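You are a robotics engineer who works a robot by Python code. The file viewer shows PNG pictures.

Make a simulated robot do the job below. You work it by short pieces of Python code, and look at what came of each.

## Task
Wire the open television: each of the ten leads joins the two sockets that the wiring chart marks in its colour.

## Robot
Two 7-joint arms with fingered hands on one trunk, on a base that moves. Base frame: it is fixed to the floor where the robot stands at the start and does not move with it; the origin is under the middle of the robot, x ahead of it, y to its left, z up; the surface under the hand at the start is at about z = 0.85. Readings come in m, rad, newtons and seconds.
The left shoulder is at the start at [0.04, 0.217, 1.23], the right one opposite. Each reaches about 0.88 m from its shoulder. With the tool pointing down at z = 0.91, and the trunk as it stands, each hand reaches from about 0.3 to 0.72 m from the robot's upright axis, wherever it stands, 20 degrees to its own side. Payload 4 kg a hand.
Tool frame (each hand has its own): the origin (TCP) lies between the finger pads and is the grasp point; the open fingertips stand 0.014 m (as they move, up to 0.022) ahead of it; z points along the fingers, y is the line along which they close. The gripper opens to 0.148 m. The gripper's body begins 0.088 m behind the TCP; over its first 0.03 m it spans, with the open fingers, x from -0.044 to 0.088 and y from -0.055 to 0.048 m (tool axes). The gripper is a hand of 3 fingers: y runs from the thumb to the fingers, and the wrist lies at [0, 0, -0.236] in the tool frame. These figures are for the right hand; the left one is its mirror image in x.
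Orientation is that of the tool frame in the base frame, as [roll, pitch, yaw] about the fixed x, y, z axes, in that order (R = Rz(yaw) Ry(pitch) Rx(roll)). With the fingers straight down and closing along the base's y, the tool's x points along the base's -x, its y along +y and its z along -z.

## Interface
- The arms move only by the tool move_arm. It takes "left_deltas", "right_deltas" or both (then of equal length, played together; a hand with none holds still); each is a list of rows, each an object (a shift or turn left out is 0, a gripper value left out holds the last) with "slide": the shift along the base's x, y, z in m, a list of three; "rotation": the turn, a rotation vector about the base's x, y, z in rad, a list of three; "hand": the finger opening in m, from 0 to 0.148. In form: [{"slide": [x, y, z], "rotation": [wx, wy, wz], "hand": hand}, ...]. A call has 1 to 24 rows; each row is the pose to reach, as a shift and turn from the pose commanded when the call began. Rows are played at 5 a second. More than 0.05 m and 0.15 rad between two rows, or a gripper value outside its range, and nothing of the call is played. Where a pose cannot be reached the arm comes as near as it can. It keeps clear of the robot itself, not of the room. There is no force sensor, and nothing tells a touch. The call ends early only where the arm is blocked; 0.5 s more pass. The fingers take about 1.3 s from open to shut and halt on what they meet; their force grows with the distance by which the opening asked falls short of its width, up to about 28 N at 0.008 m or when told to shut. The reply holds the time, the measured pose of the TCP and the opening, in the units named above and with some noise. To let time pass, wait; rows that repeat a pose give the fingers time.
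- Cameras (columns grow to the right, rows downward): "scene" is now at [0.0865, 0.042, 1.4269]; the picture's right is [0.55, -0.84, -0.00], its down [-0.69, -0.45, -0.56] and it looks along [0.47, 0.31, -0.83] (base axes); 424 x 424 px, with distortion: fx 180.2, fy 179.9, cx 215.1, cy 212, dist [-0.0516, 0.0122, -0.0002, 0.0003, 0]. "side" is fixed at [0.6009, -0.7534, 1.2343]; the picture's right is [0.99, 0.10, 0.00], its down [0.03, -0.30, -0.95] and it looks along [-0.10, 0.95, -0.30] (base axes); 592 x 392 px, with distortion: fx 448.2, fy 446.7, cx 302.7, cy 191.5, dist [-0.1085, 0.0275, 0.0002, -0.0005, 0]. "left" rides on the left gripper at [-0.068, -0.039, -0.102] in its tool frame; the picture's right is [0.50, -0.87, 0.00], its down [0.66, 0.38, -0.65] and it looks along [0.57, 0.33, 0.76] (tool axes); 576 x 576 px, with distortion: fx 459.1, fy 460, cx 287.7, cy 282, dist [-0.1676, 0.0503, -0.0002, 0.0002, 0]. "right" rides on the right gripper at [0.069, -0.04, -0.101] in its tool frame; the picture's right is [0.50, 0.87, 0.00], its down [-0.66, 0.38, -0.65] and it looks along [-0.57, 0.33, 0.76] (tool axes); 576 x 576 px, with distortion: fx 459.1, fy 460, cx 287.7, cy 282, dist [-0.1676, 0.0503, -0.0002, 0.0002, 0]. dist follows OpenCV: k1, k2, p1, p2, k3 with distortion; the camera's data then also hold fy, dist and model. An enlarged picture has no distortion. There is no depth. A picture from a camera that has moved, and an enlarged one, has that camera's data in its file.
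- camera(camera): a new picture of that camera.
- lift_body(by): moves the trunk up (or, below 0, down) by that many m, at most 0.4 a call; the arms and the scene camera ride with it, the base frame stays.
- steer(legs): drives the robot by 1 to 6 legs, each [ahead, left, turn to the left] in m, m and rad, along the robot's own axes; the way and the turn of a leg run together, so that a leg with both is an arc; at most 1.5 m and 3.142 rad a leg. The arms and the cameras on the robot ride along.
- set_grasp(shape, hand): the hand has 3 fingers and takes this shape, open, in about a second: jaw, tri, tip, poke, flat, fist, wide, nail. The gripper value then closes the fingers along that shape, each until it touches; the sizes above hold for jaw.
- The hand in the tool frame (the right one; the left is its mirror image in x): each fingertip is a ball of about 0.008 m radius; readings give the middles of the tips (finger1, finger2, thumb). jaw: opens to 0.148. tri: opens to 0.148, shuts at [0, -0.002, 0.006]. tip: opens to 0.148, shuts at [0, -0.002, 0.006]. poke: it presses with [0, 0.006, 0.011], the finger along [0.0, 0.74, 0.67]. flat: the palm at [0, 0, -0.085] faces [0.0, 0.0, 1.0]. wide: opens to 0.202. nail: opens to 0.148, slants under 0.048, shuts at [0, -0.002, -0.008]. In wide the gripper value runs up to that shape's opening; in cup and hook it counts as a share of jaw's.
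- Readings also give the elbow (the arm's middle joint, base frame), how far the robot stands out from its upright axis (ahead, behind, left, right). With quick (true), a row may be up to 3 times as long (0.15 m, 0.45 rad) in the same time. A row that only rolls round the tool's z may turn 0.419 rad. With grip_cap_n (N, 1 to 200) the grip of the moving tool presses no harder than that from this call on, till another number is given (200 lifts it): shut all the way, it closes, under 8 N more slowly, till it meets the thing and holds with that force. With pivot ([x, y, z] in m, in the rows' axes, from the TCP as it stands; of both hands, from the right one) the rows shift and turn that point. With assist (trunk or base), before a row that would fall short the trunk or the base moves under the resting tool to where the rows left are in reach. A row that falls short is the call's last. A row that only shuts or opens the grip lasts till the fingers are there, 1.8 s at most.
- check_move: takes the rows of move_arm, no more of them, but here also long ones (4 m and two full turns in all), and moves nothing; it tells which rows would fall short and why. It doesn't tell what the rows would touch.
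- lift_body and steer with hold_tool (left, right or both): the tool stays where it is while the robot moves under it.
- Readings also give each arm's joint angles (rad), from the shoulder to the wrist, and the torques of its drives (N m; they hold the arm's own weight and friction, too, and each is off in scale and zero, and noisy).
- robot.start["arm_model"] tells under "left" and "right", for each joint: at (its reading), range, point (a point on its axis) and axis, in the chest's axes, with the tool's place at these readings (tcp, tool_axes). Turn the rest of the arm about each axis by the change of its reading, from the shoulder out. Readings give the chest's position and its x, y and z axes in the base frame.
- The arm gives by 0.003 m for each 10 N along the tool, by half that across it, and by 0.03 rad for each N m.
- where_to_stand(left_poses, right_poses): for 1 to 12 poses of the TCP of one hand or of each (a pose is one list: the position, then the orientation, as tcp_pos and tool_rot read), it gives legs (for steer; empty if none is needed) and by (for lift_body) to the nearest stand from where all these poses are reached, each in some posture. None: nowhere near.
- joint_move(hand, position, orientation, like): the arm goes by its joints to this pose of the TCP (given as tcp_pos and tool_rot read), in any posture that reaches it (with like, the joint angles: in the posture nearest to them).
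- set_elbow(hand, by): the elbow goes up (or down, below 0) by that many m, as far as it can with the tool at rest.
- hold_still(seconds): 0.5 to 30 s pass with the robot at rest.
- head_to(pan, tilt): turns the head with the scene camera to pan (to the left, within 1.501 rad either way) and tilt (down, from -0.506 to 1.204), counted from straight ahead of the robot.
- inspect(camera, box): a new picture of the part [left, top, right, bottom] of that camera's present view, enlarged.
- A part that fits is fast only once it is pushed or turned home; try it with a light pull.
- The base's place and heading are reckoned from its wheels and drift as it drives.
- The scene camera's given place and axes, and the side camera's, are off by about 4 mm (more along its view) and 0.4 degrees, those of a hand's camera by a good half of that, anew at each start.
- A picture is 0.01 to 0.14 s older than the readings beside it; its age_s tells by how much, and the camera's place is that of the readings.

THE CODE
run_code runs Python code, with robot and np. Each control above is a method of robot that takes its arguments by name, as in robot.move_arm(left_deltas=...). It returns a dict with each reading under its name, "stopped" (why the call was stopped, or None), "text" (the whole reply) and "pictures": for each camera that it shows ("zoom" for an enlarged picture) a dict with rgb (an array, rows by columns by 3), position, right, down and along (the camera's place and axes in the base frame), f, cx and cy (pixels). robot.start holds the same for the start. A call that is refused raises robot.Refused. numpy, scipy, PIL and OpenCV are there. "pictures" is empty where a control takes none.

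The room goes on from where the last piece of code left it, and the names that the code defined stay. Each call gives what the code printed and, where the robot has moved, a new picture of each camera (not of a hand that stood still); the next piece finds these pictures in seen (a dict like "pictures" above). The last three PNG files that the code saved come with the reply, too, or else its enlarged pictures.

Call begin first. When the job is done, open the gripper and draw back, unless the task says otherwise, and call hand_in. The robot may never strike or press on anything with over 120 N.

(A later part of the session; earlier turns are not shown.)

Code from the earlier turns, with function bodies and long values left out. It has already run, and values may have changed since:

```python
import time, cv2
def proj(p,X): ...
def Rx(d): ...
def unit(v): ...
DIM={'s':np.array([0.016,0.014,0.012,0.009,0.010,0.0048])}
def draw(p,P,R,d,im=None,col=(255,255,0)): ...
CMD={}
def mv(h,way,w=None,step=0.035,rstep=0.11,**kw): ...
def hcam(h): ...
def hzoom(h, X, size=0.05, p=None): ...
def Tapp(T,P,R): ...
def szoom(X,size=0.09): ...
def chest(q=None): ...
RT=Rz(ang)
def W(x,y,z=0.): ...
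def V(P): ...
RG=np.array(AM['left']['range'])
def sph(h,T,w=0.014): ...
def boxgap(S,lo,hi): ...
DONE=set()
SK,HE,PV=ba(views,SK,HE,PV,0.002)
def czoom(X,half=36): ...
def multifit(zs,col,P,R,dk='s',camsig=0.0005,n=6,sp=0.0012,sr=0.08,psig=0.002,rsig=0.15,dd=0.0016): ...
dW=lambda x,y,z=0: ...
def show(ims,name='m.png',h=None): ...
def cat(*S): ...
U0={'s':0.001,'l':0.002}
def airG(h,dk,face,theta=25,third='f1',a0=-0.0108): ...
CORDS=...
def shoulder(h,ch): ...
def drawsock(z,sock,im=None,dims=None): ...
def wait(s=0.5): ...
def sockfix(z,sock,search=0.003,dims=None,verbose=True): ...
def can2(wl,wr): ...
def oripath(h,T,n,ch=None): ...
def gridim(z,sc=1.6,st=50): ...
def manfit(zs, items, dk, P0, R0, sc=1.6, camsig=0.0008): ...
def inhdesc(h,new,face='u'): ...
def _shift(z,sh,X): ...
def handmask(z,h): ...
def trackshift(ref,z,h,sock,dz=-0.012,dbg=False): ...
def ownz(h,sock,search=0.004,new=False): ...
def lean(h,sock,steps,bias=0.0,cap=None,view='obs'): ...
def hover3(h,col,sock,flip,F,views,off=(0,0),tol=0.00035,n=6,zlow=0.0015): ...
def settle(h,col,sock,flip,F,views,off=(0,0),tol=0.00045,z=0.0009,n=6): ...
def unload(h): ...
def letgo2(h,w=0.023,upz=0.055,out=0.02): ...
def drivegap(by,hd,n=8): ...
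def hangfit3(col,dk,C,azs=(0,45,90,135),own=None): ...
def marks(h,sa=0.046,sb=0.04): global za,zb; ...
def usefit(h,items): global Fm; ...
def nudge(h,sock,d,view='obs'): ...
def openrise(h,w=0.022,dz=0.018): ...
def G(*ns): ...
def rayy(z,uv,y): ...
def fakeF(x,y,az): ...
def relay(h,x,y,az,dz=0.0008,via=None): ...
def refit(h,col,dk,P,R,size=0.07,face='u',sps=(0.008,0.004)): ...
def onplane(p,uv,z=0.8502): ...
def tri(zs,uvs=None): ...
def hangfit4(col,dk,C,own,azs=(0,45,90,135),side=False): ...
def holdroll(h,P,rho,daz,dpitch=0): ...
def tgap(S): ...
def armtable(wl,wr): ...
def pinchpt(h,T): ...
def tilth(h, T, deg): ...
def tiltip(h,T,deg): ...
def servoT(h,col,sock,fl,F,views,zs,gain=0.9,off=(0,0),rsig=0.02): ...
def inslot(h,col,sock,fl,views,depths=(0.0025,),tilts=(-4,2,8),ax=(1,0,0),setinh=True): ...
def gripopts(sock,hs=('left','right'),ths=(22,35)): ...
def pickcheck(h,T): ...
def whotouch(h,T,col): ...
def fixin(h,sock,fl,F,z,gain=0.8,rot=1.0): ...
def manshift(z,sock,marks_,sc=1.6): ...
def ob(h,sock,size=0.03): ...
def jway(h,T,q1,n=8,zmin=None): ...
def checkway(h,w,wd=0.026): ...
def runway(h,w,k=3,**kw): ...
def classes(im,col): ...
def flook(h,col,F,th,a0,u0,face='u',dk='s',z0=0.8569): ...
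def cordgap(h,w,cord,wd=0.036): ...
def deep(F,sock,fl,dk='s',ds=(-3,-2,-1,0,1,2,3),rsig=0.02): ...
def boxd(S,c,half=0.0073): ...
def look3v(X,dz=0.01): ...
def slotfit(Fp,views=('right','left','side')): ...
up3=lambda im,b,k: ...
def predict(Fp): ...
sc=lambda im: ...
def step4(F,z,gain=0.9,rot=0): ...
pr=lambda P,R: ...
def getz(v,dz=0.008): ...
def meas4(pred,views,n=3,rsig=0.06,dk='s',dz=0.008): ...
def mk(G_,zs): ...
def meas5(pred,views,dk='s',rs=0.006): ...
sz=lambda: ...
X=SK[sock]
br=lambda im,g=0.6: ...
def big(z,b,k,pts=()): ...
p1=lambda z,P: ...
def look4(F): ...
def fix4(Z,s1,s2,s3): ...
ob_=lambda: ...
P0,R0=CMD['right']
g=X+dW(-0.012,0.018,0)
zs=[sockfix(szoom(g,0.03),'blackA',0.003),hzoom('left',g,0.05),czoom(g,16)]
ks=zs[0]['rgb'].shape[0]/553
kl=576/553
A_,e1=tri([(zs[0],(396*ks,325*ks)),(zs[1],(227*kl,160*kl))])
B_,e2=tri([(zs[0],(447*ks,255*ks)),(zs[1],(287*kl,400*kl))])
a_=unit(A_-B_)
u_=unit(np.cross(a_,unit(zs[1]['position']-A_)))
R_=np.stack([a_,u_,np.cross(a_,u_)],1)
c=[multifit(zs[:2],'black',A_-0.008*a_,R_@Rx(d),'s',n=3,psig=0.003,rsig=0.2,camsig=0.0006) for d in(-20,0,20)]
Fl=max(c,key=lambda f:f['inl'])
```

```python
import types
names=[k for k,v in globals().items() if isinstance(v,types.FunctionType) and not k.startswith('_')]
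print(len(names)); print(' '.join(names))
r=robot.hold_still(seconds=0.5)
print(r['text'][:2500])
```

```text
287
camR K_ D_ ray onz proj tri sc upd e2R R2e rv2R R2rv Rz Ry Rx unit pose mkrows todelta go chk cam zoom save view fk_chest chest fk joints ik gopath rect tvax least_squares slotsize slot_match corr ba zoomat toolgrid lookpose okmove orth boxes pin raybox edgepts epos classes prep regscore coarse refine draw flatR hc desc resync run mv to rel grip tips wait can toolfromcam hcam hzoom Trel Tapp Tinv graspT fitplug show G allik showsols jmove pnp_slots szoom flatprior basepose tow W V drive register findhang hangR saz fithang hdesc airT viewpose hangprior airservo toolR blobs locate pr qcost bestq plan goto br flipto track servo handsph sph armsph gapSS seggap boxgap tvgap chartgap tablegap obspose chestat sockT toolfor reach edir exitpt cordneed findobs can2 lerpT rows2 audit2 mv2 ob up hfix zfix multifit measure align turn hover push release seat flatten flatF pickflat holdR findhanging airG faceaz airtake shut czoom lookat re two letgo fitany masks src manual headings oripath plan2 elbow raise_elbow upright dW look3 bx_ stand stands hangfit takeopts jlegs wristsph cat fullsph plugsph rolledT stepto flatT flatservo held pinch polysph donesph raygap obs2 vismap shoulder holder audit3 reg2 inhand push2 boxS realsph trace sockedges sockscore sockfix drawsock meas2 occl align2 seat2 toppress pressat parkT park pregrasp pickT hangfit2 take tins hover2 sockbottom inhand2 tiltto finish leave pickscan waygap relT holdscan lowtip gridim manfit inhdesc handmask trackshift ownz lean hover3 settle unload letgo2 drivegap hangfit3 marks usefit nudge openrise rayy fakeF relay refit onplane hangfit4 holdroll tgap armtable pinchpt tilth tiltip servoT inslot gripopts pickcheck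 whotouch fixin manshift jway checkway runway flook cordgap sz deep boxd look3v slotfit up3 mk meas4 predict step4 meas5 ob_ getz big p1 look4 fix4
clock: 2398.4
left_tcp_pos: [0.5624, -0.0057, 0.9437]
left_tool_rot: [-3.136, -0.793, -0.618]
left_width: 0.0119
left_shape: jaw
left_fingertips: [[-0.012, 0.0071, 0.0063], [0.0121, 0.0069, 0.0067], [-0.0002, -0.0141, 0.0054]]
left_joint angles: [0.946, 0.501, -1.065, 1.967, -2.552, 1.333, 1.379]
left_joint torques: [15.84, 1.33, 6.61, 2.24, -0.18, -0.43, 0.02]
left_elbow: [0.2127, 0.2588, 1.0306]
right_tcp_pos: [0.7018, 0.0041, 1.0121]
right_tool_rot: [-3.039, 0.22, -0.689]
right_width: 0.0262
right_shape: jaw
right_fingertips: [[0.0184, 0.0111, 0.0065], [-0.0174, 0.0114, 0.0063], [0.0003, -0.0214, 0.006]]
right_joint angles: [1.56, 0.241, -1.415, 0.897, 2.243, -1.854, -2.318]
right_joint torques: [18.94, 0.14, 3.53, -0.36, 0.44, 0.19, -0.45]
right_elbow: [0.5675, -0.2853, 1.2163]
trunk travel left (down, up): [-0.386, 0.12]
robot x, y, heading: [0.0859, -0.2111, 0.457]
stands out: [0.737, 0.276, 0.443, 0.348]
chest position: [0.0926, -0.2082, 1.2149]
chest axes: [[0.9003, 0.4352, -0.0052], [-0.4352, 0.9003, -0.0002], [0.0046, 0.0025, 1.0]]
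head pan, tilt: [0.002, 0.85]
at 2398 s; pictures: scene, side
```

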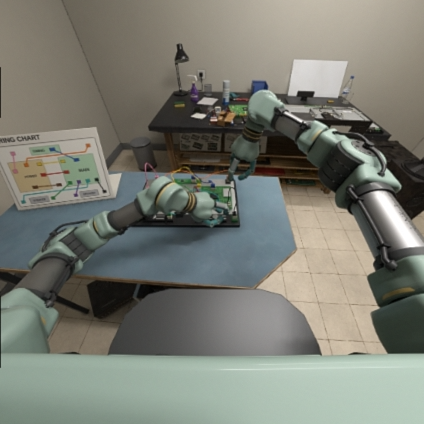

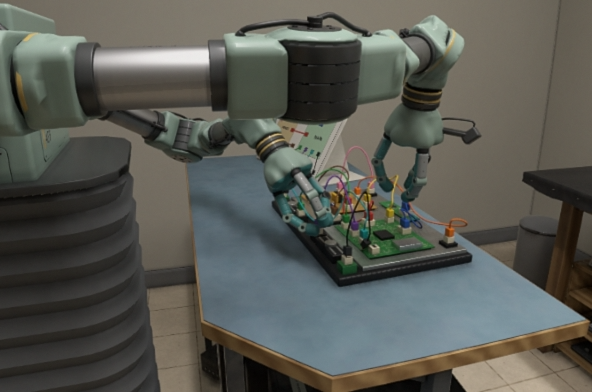

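```python
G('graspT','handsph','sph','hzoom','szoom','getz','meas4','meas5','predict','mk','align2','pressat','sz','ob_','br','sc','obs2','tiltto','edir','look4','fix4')
print(DIM,U0)
print({k:V(v) for k,v in SK.items()})
print(DONE)
```

```text
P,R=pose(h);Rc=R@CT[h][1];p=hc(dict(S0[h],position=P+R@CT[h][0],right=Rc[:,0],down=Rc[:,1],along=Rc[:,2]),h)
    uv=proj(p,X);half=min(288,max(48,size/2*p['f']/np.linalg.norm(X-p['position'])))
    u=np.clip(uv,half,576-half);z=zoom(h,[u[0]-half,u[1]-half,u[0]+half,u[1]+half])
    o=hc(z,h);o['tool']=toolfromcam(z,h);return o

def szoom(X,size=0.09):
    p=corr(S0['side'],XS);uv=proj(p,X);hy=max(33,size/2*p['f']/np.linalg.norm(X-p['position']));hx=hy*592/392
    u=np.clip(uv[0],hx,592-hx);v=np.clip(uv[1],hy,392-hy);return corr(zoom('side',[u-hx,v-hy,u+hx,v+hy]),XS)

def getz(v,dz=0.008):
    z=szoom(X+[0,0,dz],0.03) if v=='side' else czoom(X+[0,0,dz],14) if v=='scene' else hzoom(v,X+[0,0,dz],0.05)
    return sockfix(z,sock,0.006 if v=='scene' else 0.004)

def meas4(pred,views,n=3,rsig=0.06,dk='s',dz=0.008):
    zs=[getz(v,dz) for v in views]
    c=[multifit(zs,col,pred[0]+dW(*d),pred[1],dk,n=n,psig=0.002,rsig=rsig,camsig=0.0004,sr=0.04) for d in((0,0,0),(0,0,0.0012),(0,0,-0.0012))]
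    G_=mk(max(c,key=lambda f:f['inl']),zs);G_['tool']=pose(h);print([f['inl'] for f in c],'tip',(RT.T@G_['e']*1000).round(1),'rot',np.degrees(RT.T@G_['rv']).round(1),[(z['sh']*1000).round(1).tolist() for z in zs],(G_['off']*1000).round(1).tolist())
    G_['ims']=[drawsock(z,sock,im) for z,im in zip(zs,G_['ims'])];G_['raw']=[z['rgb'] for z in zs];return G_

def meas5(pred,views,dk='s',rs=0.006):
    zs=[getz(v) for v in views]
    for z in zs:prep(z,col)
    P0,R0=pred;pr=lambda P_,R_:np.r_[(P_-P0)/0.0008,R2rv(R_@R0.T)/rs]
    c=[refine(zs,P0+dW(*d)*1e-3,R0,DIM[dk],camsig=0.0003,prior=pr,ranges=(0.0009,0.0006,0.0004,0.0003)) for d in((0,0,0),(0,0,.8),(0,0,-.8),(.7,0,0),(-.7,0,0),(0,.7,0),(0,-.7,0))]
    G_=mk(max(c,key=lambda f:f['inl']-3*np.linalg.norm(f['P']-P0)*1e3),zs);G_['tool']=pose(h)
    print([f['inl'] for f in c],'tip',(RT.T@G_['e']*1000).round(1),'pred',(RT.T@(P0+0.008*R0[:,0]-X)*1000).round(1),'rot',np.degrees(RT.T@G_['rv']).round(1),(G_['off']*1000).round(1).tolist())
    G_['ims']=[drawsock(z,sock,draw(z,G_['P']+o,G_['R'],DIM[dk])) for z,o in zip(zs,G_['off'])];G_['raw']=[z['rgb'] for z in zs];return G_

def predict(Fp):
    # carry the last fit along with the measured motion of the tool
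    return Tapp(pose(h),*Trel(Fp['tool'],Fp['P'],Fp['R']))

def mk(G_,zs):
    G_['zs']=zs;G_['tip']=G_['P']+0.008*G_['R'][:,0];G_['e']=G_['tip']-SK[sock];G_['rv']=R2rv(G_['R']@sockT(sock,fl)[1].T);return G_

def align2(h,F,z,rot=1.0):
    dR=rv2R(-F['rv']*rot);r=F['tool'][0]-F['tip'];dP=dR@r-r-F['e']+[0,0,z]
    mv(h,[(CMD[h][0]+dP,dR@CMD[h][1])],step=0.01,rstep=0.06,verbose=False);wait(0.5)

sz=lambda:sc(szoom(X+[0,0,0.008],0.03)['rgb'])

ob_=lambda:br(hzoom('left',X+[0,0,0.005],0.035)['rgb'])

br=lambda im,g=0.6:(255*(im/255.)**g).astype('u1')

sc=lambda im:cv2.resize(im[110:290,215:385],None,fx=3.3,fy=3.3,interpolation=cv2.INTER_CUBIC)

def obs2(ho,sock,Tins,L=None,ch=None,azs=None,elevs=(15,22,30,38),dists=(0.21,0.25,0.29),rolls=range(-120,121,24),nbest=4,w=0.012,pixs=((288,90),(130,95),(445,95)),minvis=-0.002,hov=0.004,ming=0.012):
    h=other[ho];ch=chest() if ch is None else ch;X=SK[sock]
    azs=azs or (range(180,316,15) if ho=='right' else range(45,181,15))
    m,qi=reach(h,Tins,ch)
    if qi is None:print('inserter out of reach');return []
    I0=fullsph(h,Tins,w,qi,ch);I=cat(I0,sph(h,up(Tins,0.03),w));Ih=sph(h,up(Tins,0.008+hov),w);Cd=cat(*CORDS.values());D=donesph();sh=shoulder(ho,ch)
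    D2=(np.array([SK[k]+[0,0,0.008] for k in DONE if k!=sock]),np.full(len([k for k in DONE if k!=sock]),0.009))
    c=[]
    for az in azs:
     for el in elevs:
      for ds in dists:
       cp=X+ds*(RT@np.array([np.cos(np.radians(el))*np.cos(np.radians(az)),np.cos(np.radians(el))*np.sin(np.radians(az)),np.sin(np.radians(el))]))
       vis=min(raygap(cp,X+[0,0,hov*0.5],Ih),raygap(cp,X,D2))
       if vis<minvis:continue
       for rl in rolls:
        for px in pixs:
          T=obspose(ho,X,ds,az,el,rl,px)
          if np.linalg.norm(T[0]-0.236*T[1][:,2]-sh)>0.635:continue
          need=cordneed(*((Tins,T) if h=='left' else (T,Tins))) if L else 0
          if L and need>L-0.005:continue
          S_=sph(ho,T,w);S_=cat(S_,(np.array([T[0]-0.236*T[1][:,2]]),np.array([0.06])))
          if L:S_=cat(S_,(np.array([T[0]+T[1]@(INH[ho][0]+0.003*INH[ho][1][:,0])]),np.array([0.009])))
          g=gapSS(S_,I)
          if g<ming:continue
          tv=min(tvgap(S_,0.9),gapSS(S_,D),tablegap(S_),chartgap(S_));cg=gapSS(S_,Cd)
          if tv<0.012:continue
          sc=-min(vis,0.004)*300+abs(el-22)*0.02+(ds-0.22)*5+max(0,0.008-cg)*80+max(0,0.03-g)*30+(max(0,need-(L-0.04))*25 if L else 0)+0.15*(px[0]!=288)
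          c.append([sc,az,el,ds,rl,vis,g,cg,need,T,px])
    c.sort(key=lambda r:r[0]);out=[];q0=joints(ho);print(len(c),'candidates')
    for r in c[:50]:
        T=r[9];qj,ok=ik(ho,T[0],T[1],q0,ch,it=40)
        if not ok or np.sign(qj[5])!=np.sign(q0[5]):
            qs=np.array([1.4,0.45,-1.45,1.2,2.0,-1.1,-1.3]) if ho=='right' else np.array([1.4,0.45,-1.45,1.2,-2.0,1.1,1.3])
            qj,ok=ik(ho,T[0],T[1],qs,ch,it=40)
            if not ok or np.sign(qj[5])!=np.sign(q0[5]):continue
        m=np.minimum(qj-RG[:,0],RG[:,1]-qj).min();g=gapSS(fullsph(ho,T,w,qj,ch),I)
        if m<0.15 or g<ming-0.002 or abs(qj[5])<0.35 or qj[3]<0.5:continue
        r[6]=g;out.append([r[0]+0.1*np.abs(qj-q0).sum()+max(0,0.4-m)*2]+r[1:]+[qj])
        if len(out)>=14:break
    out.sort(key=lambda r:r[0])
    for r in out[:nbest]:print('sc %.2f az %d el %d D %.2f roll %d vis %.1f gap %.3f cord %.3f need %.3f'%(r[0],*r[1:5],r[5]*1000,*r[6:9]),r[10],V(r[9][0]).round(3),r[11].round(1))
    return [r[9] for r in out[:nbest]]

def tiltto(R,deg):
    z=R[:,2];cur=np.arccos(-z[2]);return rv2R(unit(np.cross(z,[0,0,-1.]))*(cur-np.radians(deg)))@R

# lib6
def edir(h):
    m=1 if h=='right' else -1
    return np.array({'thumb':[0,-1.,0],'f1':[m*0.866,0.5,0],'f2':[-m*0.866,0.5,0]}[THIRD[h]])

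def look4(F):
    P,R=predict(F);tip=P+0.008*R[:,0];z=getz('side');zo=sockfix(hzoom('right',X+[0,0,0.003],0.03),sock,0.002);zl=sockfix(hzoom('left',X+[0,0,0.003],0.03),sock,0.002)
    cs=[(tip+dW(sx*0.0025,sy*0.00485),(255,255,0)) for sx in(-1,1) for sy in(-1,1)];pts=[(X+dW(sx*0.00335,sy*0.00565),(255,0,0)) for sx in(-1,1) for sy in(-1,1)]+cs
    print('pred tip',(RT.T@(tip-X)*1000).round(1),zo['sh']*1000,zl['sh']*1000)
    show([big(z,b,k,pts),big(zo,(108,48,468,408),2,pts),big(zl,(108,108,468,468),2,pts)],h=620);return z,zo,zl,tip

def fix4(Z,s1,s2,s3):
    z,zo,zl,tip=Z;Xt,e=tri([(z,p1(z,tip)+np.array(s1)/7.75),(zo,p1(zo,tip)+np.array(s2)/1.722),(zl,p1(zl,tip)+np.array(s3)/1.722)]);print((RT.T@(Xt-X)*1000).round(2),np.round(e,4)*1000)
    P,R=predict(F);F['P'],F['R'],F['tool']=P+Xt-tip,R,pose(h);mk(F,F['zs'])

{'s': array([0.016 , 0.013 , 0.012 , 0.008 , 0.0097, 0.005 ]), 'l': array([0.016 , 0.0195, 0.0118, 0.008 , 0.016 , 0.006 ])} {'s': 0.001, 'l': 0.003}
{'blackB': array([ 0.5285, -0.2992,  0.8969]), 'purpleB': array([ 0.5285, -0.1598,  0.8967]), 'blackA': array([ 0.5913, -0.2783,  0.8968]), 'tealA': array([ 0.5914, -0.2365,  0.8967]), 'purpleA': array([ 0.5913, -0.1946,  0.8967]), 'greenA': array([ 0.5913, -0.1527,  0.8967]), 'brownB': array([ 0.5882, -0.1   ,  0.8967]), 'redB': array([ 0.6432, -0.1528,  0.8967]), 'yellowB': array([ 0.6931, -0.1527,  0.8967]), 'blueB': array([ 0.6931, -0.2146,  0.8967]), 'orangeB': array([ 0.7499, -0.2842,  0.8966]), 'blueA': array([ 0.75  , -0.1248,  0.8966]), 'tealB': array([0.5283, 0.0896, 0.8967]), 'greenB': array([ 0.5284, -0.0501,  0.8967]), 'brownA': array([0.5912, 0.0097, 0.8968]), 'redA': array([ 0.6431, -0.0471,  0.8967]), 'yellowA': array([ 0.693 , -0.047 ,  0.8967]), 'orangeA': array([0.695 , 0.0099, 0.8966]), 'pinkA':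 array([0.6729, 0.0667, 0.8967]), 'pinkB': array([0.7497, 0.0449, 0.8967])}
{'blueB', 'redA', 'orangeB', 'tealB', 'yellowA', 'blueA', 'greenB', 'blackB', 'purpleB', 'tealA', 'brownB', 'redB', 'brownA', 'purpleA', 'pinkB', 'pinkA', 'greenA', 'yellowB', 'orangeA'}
at 2398 s; pictures: none, as the robot has not moved
```

```python
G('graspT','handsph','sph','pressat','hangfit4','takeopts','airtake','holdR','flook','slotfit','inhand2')
Pl=W(.5785,-.2628,.8923)
zl=hzoom('left',Pl,0.09);zr=hzoom('right',Pl,0.12);zs_=szoom(Pl+[0,0,0.04],0.16)
show([br(zl['rgb']),br(zr['rgb']),zs_['rgb']],h=576)
```

```text
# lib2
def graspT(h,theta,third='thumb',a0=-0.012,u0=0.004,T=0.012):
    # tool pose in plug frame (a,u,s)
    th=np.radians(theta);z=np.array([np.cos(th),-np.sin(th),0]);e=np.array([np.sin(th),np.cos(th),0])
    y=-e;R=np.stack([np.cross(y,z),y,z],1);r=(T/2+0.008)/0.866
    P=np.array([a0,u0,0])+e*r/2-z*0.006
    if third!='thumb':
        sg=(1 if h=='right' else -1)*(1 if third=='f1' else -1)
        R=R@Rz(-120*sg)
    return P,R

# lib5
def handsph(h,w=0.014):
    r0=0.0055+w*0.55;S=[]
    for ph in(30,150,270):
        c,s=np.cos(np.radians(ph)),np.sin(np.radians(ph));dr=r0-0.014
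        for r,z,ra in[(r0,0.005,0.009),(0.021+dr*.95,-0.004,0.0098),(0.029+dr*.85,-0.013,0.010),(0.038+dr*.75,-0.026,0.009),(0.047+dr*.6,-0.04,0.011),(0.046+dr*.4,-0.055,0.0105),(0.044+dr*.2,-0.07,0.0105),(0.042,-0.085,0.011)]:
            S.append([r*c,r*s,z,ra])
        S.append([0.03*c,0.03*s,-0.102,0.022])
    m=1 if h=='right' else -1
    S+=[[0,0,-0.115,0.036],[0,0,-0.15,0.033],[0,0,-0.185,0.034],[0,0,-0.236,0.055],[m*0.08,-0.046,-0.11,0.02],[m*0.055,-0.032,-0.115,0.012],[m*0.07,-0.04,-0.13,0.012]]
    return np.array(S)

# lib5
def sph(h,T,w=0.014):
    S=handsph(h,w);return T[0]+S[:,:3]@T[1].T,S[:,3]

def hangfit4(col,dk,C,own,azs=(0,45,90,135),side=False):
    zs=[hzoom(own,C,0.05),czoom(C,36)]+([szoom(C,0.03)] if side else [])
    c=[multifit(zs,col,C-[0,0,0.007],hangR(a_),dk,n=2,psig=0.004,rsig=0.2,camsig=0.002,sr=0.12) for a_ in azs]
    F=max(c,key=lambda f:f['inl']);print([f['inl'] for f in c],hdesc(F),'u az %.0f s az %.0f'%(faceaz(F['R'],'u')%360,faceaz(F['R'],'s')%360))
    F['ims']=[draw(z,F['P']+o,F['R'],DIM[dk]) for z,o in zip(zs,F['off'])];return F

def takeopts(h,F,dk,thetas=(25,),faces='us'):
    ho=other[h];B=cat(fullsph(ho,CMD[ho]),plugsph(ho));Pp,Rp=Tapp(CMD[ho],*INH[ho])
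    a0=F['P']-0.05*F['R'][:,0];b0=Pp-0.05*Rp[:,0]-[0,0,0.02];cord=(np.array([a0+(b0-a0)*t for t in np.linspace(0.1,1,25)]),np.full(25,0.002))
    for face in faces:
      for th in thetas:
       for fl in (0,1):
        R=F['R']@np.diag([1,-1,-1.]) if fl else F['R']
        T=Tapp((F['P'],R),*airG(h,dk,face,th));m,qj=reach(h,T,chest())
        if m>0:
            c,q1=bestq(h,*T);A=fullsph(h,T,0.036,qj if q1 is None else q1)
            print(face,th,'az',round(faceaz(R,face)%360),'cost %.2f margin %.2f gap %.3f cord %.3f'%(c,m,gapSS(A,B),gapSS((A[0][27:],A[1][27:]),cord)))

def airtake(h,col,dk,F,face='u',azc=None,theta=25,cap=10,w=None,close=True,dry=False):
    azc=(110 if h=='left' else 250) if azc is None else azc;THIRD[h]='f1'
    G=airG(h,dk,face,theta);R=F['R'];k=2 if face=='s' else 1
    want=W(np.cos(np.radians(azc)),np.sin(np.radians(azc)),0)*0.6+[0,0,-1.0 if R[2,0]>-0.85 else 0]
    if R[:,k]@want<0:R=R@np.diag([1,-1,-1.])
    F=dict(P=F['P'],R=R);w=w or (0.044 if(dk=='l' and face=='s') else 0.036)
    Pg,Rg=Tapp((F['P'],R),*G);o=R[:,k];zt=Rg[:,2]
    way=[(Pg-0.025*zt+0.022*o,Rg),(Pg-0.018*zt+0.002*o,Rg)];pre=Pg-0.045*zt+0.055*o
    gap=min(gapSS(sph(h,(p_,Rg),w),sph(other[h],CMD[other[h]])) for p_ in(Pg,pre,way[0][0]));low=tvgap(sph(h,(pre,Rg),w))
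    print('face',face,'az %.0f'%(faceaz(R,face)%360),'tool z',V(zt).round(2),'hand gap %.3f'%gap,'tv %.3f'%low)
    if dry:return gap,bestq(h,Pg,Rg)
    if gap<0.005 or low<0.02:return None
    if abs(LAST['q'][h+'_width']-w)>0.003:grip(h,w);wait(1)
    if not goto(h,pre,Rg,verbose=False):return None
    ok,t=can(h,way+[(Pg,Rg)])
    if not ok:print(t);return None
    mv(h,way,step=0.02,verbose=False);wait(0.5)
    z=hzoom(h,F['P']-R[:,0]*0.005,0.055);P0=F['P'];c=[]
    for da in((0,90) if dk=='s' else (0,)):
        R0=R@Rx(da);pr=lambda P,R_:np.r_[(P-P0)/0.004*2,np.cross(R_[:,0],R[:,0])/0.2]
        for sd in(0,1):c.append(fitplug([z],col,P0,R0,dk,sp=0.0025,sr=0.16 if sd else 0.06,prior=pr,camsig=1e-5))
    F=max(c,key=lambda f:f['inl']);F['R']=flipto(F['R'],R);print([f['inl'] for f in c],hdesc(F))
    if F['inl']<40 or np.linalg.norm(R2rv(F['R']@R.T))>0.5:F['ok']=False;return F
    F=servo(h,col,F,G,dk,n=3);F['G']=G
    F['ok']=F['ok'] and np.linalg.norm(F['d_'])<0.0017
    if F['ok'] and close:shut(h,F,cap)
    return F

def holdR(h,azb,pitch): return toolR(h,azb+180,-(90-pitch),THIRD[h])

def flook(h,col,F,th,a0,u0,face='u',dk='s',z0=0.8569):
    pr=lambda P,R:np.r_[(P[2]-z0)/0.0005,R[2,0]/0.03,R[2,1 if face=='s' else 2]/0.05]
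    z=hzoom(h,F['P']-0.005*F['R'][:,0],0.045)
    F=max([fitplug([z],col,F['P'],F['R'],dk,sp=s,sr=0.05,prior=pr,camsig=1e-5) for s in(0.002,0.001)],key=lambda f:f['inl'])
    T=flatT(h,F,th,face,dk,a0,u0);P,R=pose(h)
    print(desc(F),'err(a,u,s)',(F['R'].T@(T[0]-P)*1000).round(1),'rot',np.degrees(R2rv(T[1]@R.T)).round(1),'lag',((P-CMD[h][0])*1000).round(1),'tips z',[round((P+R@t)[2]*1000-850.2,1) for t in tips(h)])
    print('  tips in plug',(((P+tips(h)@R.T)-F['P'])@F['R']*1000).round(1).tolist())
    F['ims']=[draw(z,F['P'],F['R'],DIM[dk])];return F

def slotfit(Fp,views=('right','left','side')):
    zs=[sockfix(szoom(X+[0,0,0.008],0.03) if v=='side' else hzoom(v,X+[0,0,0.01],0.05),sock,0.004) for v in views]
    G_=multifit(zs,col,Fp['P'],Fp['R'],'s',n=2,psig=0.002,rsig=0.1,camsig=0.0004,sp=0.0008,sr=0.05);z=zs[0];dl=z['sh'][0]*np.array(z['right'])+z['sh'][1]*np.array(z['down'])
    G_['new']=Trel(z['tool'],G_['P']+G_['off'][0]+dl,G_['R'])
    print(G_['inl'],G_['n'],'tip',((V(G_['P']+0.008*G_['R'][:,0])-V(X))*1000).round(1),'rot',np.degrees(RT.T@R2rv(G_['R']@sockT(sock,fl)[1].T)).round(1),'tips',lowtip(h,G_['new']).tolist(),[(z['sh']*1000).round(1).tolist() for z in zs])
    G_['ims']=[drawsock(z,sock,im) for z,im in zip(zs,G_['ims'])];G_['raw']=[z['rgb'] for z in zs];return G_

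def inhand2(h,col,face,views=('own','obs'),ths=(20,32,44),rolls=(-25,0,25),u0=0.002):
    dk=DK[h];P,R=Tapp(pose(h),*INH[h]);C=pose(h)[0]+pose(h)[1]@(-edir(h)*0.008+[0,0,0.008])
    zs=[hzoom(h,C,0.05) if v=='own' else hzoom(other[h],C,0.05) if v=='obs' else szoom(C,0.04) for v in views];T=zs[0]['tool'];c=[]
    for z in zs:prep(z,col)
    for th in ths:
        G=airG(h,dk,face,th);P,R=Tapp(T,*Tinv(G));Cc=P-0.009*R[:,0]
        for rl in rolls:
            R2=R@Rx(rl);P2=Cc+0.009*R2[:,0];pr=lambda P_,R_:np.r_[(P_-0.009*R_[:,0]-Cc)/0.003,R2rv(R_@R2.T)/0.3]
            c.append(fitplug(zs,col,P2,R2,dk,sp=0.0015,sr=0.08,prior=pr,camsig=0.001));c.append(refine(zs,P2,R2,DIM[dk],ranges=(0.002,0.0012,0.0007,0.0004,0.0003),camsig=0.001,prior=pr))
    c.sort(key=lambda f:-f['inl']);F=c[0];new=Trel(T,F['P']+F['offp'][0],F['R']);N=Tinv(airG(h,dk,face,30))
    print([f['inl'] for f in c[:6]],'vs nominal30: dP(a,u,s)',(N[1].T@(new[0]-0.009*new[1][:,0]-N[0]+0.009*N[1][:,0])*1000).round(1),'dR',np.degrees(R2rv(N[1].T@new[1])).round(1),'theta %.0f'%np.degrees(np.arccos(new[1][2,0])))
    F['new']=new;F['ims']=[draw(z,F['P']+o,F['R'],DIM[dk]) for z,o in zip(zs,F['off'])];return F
at 2398 s; pictures: m.png
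```

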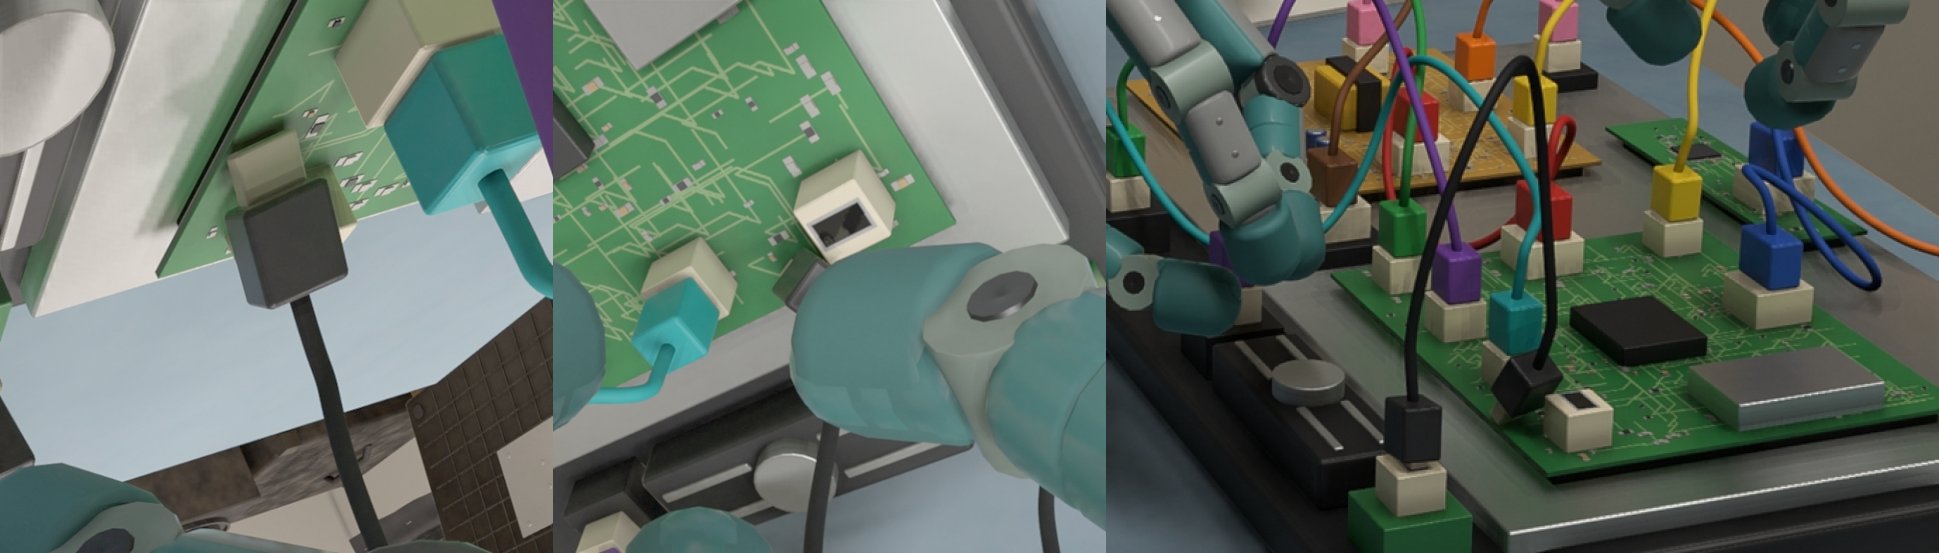

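```python
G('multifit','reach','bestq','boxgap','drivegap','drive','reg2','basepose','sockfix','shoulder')
print(RG)
print({k:(V(v) if k=='P' else (RT.T@v).round(2)) for k,v in Fl.items() if k in('P','R')})
print(V(shoulder('right',chest())),V(shoulder('left',chest())))
print(list(CORDS))
```

```text
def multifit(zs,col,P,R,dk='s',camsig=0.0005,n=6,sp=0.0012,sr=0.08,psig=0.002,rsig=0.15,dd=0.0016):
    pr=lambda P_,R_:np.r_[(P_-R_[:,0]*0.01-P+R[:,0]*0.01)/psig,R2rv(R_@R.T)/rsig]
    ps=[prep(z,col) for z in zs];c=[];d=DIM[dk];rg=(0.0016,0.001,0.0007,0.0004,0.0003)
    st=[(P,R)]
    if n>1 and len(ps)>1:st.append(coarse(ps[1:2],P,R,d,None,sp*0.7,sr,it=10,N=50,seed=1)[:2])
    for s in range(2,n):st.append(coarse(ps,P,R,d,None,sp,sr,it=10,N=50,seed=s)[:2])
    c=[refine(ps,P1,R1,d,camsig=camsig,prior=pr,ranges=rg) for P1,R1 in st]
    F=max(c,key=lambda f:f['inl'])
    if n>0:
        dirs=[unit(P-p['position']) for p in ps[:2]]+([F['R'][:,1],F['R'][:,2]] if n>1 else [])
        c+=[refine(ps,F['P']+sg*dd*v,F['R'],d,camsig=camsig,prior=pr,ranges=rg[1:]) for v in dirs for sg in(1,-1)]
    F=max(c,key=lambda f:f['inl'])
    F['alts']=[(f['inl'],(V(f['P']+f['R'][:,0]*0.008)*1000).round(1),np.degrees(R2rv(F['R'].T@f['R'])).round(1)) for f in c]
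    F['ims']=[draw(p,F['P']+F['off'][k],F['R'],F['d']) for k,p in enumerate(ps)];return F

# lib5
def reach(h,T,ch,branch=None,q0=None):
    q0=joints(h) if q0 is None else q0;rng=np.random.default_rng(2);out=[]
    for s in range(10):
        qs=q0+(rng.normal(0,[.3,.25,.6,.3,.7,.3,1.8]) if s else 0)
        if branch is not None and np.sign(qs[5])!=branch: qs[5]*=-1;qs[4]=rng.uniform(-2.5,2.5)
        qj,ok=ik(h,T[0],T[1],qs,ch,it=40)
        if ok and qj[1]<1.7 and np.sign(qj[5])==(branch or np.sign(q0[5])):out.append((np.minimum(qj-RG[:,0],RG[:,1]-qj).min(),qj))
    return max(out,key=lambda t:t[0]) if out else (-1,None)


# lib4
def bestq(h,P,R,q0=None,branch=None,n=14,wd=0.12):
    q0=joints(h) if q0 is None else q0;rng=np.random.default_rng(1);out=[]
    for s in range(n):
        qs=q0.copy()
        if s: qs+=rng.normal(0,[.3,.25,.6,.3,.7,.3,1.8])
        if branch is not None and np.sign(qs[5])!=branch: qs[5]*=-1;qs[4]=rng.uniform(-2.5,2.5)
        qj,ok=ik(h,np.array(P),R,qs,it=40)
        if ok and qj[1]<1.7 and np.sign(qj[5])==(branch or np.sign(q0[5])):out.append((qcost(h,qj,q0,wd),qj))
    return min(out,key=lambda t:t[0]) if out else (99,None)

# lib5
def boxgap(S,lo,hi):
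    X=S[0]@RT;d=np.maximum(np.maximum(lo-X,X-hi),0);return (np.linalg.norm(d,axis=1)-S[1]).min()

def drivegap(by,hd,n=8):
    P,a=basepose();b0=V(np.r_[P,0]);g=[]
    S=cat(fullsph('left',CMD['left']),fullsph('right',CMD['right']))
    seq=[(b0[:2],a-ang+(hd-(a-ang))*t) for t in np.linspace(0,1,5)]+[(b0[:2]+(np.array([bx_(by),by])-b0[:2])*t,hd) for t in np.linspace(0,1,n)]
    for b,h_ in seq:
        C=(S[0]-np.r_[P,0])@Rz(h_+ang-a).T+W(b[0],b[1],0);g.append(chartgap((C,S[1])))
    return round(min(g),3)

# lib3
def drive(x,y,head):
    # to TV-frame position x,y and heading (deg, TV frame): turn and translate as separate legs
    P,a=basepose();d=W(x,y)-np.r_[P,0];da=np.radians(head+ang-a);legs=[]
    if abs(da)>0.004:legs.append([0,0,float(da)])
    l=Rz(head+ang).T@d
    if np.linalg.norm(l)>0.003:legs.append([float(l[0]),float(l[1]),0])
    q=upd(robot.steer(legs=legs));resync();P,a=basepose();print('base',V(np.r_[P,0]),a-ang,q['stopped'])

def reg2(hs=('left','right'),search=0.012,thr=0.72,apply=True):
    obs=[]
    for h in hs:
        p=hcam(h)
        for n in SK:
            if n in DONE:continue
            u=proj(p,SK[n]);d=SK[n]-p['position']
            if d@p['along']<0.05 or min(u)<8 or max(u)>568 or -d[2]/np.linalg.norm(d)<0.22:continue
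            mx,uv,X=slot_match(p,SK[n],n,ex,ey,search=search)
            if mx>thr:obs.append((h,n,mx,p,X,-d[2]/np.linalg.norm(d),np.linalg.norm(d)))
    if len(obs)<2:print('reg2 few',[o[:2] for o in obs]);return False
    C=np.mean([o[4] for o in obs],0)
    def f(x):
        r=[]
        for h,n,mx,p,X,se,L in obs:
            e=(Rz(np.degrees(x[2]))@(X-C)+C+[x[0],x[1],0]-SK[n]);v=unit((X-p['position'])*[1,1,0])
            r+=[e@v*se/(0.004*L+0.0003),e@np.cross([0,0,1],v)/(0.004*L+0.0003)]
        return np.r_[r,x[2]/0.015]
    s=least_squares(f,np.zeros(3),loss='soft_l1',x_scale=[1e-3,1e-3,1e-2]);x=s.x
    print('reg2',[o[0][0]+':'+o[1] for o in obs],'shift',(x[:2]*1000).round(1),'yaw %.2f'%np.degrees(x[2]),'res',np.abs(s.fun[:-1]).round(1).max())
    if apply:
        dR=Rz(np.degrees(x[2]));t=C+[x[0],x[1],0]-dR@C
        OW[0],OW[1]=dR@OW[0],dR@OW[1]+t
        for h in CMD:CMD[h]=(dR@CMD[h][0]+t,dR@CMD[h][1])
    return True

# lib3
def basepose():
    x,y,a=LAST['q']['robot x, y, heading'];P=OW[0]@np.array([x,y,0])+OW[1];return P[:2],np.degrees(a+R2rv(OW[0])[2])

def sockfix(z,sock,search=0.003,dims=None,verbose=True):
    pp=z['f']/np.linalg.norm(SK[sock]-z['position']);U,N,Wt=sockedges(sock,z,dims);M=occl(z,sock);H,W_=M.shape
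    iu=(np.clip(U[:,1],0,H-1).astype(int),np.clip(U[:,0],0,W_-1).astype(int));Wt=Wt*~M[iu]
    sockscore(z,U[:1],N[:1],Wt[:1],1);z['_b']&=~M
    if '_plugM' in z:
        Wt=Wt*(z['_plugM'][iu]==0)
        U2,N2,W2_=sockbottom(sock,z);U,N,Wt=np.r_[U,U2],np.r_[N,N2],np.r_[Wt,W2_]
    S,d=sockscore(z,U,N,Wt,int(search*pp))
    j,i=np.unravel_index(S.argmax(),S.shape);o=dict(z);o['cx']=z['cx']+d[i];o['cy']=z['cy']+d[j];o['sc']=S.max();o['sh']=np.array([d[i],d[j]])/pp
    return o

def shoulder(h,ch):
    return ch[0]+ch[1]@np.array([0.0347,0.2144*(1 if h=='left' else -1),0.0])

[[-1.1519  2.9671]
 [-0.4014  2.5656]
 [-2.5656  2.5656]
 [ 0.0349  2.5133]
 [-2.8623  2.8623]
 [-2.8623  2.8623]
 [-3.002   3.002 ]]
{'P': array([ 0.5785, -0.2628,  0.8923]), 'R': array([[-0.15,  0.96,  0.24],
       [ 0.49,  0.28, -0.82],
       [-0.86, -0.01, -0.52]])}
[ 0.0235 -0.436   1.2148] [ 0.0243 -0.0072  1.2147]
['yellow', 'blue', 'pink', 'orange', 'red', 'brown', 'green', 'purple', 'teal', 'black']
at 2398 s; pictures: none, as the robot has not moved
```

```python
sock='blackA';X=SK[sock];col='black';h='right'
zs=[hzoom('left',Fl['P']-0.004*Fl['R'][:,0],0.05),sockfix(szoom(X+[0,0,0.004],0.04),sock,0.004),sockfix(hzoom('right',X+[0,0,0.003],0.05),sock,0.004)]
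F1=multifit(zs[:2],col,Fl['P'],Fl['R'],'s',n=3,psig=0.002,rsig=0.1,camsig=0.0008)
print(F1['inl'],V(F1['P']),(RT.T@F1['R']).round(2),(F1['off']*1000).round(1),[z.get('sh') for z in zs])
show([br(F1['ims'][0]),drawsock(zs[1],sock,F1['ims'][1]),drawsock(zs[2],sock,draw(zs[2],F1['P'],F1['R'],DIM['s']))],h=576)
def bxs(n,plug=False):
    c=V(SK[n]);o=[(c+[-.0073,-.0073,-.03],c+[.0073,.0073,0])]
    if plug:o.append((c+[-.006,-.0065,0],c+[.006,.0065,.016]))
    return o
OB={'blackA':bxs('blackA'),'tealA':bxs('tealA',1),'blackB':bxs('blackB',1),'purpleA':bxs('purpleA',1),'pcb':[(np.array([.5,-.33,.8]),np.array([.78,.1,.8845]))]}
def obgap(S):
    return {k:round(1000*min(boxgap(S,lo,hi) for lo,hi in v),1) for k,v in OB.items()}
def tipsph(h,T,w):
    S=sph(h,T,w);r=S[1].copy();r[[0,9,18]]=0.0082;return S[0],r
Rp=F1['R']@np.diag([1,-1,-1.])   # third finger on the upper (+y) side
for a0 in(-0.011,-0.013):
  for th in(15,22,30):
    T=Tapp((F1['P'],Rp),*airG('right','s','s',th,'f1',a0))
    print(a0,th,'z',V(T[1][:,2]).round(2),obgap(tipsph('right',T,0.0205)),obgap(tipsph('right',T,0.030)))
```

```text
147 [ 0.5785 -0.263   0.8925] [[-0.14  0.97  0.19]
 [ 0.5   0.23 -0.83]
 [-0.86 -0.02 -0.52]] [[-1.3  0.2  0.2]
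 [ 0.5  4.  -1.4]] [None, array([0.    , 0.0003]), array([0.0004, 0.0005])]
-0.011 15 z [-0.08  0.27 -0.96] {'blackA': np.float64(0.3), 'tealA': np.float64(2.8), 'blackB': np.float64(13.9), 'purpleA': np.float64(31.5), 'pcb': np.float64(10.1)} {'blackA': np.float64(-1.2), 'tealA': np.float64(3.8), 'blackB': np.float64(10.0), 'purpleA': np.float64(28.6), 'pcb': np.float64(9.3)}
-0.011 22 z [-0.06  0.15 -0.99] {'blackA': np.float64(0.4), 'tealA': np.float64(3.0), 'blackB': np.float64(14.5), 'purpleA': np.float64(27.2), 'pcb': np.float64(10.1)} {'blackA': np.float64(-0.9), 'tealA': np.float64(4.1), 'blackB': np.float64(10.6), 'purpleA': np.float64(24.4), 'pcb': np.float64(9.6)}
-0.011 30 z [-0.03  0.01 -1.  ] {'blackA': np.float64(0.5), 'tealA': np.float64(2.9), 'blackB': np.float64(15.4), 'purpleA': np.float64(23.2), 'pcb': np.float64(10.1)} {'blackA': np.float64(-0.6), 'tealA': np.float64(4.0), 'blackB': np.float64(11.5), 'purpleA': np.float64(20.1), 'pcb': np.float64(10.0)}
-0.013 15 z [-0.08  0.27 -0.96] {'blackA': np.float64(1.0), 'tealA': np.float64(2.8), 'blackB': np.float64(14.4), 'purpleA': np.float64(33.0), 'pcb': np.float64(11.8)} {'blackA': np.float64(-0.4), 'tealA': np.float64(3.5), 'blackB': np.float64(10.7), 'purpleA': np.float64(29.8), 'pcb': np.float64(11.0)}
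-0.013 22 z [-0.06  0.15 -0.99] {'blackA': np.float64(1.1), 'tealA': np.float64(2.8), 'blackB': np.float64(15.0), 'purpleA': np.float64(28.7), 'pcb': np.float64(11.8)} {'blackA': np.float64(-0.1), 'tealA': np.float64(3.8), 'blackB': np.float64(11.2), 'purpleA': np.float64(25.9), 'pcb': np.float64(11.3)}
-0.013 30 z [-0.03  0.01 -1.  ] {'blackA': np.float64(1.2), 'tealA': np.float64(2.7), 'blackB': np.float64(15.8), 'purpleA': np.float64(24.5), 'pcb': np.float64(11.9)} {'blackA': np.float64(0.3), 'tealA': np.float64(3.9), 'blackB': np.float64(12.1), 'purpleA': np.float64(21.3), 'pcb': np.float64(11.7)}
at 2398 s; pictures: m.png
```

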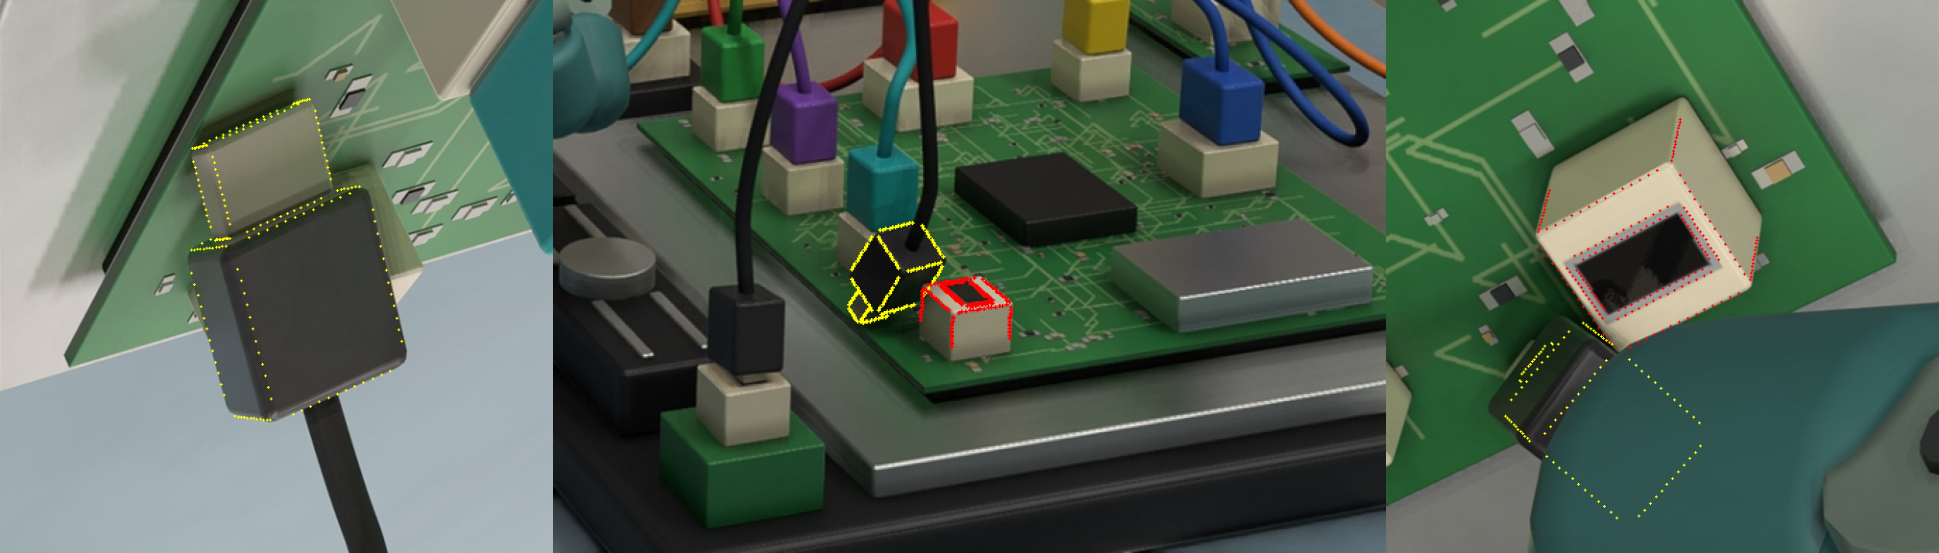

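```python
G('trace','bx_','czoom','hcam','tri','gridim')
C=W(.555,-.285,.95)
zc=czoom(C,60);zs_=szoom(C,0.14);zl=hcam('left');zr=hcam('right')
def dr(z,pts,c=(255,0,0)):
    im=br(z['rgb']).copy()
    for p_ in pts:
        u=proj(z,p_)
        if np.all(np.abs(u)<3000):cv2.circle(im,(int(u[0]),int(u[1])),2,c,-1)
    return im
print(V(CORDS['black'][0][0]),len(CORDS['black'][0]))
show([dr(z,CORDS['black'][0]) for z in(zc,zs_,zl,zr)],h=520)
```

```text
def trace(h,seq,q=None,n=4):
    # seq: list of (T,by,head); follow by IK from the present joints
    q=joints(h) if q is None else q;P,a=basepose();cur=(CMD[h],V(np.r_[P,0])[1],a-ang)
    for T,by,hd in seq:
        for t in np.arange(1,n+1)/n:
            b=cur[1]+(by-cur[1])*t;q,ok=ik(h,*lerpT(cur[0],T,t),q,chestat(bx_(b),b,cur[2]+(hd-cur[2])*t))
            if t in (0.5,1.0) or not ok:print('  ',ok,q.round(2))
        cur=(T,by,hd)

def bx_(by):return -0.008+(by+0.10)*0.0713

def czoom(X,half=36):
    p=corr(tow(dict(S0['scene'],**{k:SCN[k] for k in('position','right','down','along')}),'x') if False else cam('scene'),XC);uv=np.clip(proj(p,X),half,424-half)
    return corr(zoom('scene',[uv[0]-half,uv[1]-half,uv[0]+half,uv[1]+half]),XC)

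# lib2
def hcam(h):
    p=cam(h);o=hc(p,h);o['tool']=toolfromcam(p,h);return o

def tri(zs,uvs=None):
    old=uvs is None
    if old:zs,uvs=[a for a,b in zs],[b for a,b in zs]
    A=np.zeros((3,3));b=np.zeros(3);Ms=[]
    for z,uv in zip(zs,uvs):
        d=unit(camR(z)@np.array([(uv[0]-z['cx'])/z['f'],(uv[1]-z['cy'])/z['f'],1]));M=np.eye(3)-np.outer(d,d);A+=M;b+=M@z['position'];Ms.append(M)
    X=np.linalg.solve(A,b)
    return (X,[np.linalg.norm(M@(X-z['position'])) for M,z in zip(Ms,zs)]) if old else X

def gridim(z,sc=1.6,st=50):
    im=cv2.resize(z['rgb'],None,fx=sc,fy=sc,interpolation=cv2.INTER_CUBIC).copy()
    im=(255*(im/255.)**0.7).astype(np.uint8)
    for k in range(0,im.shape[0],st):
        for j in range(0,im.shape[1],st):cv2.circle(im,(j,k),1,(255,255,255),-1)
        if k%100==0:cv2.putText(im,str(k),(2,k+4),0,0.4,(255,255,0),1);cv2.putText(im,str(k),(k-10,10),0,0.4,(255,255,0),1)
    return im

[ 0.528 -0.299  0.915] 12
at 2398 s; pictures: m.png
```

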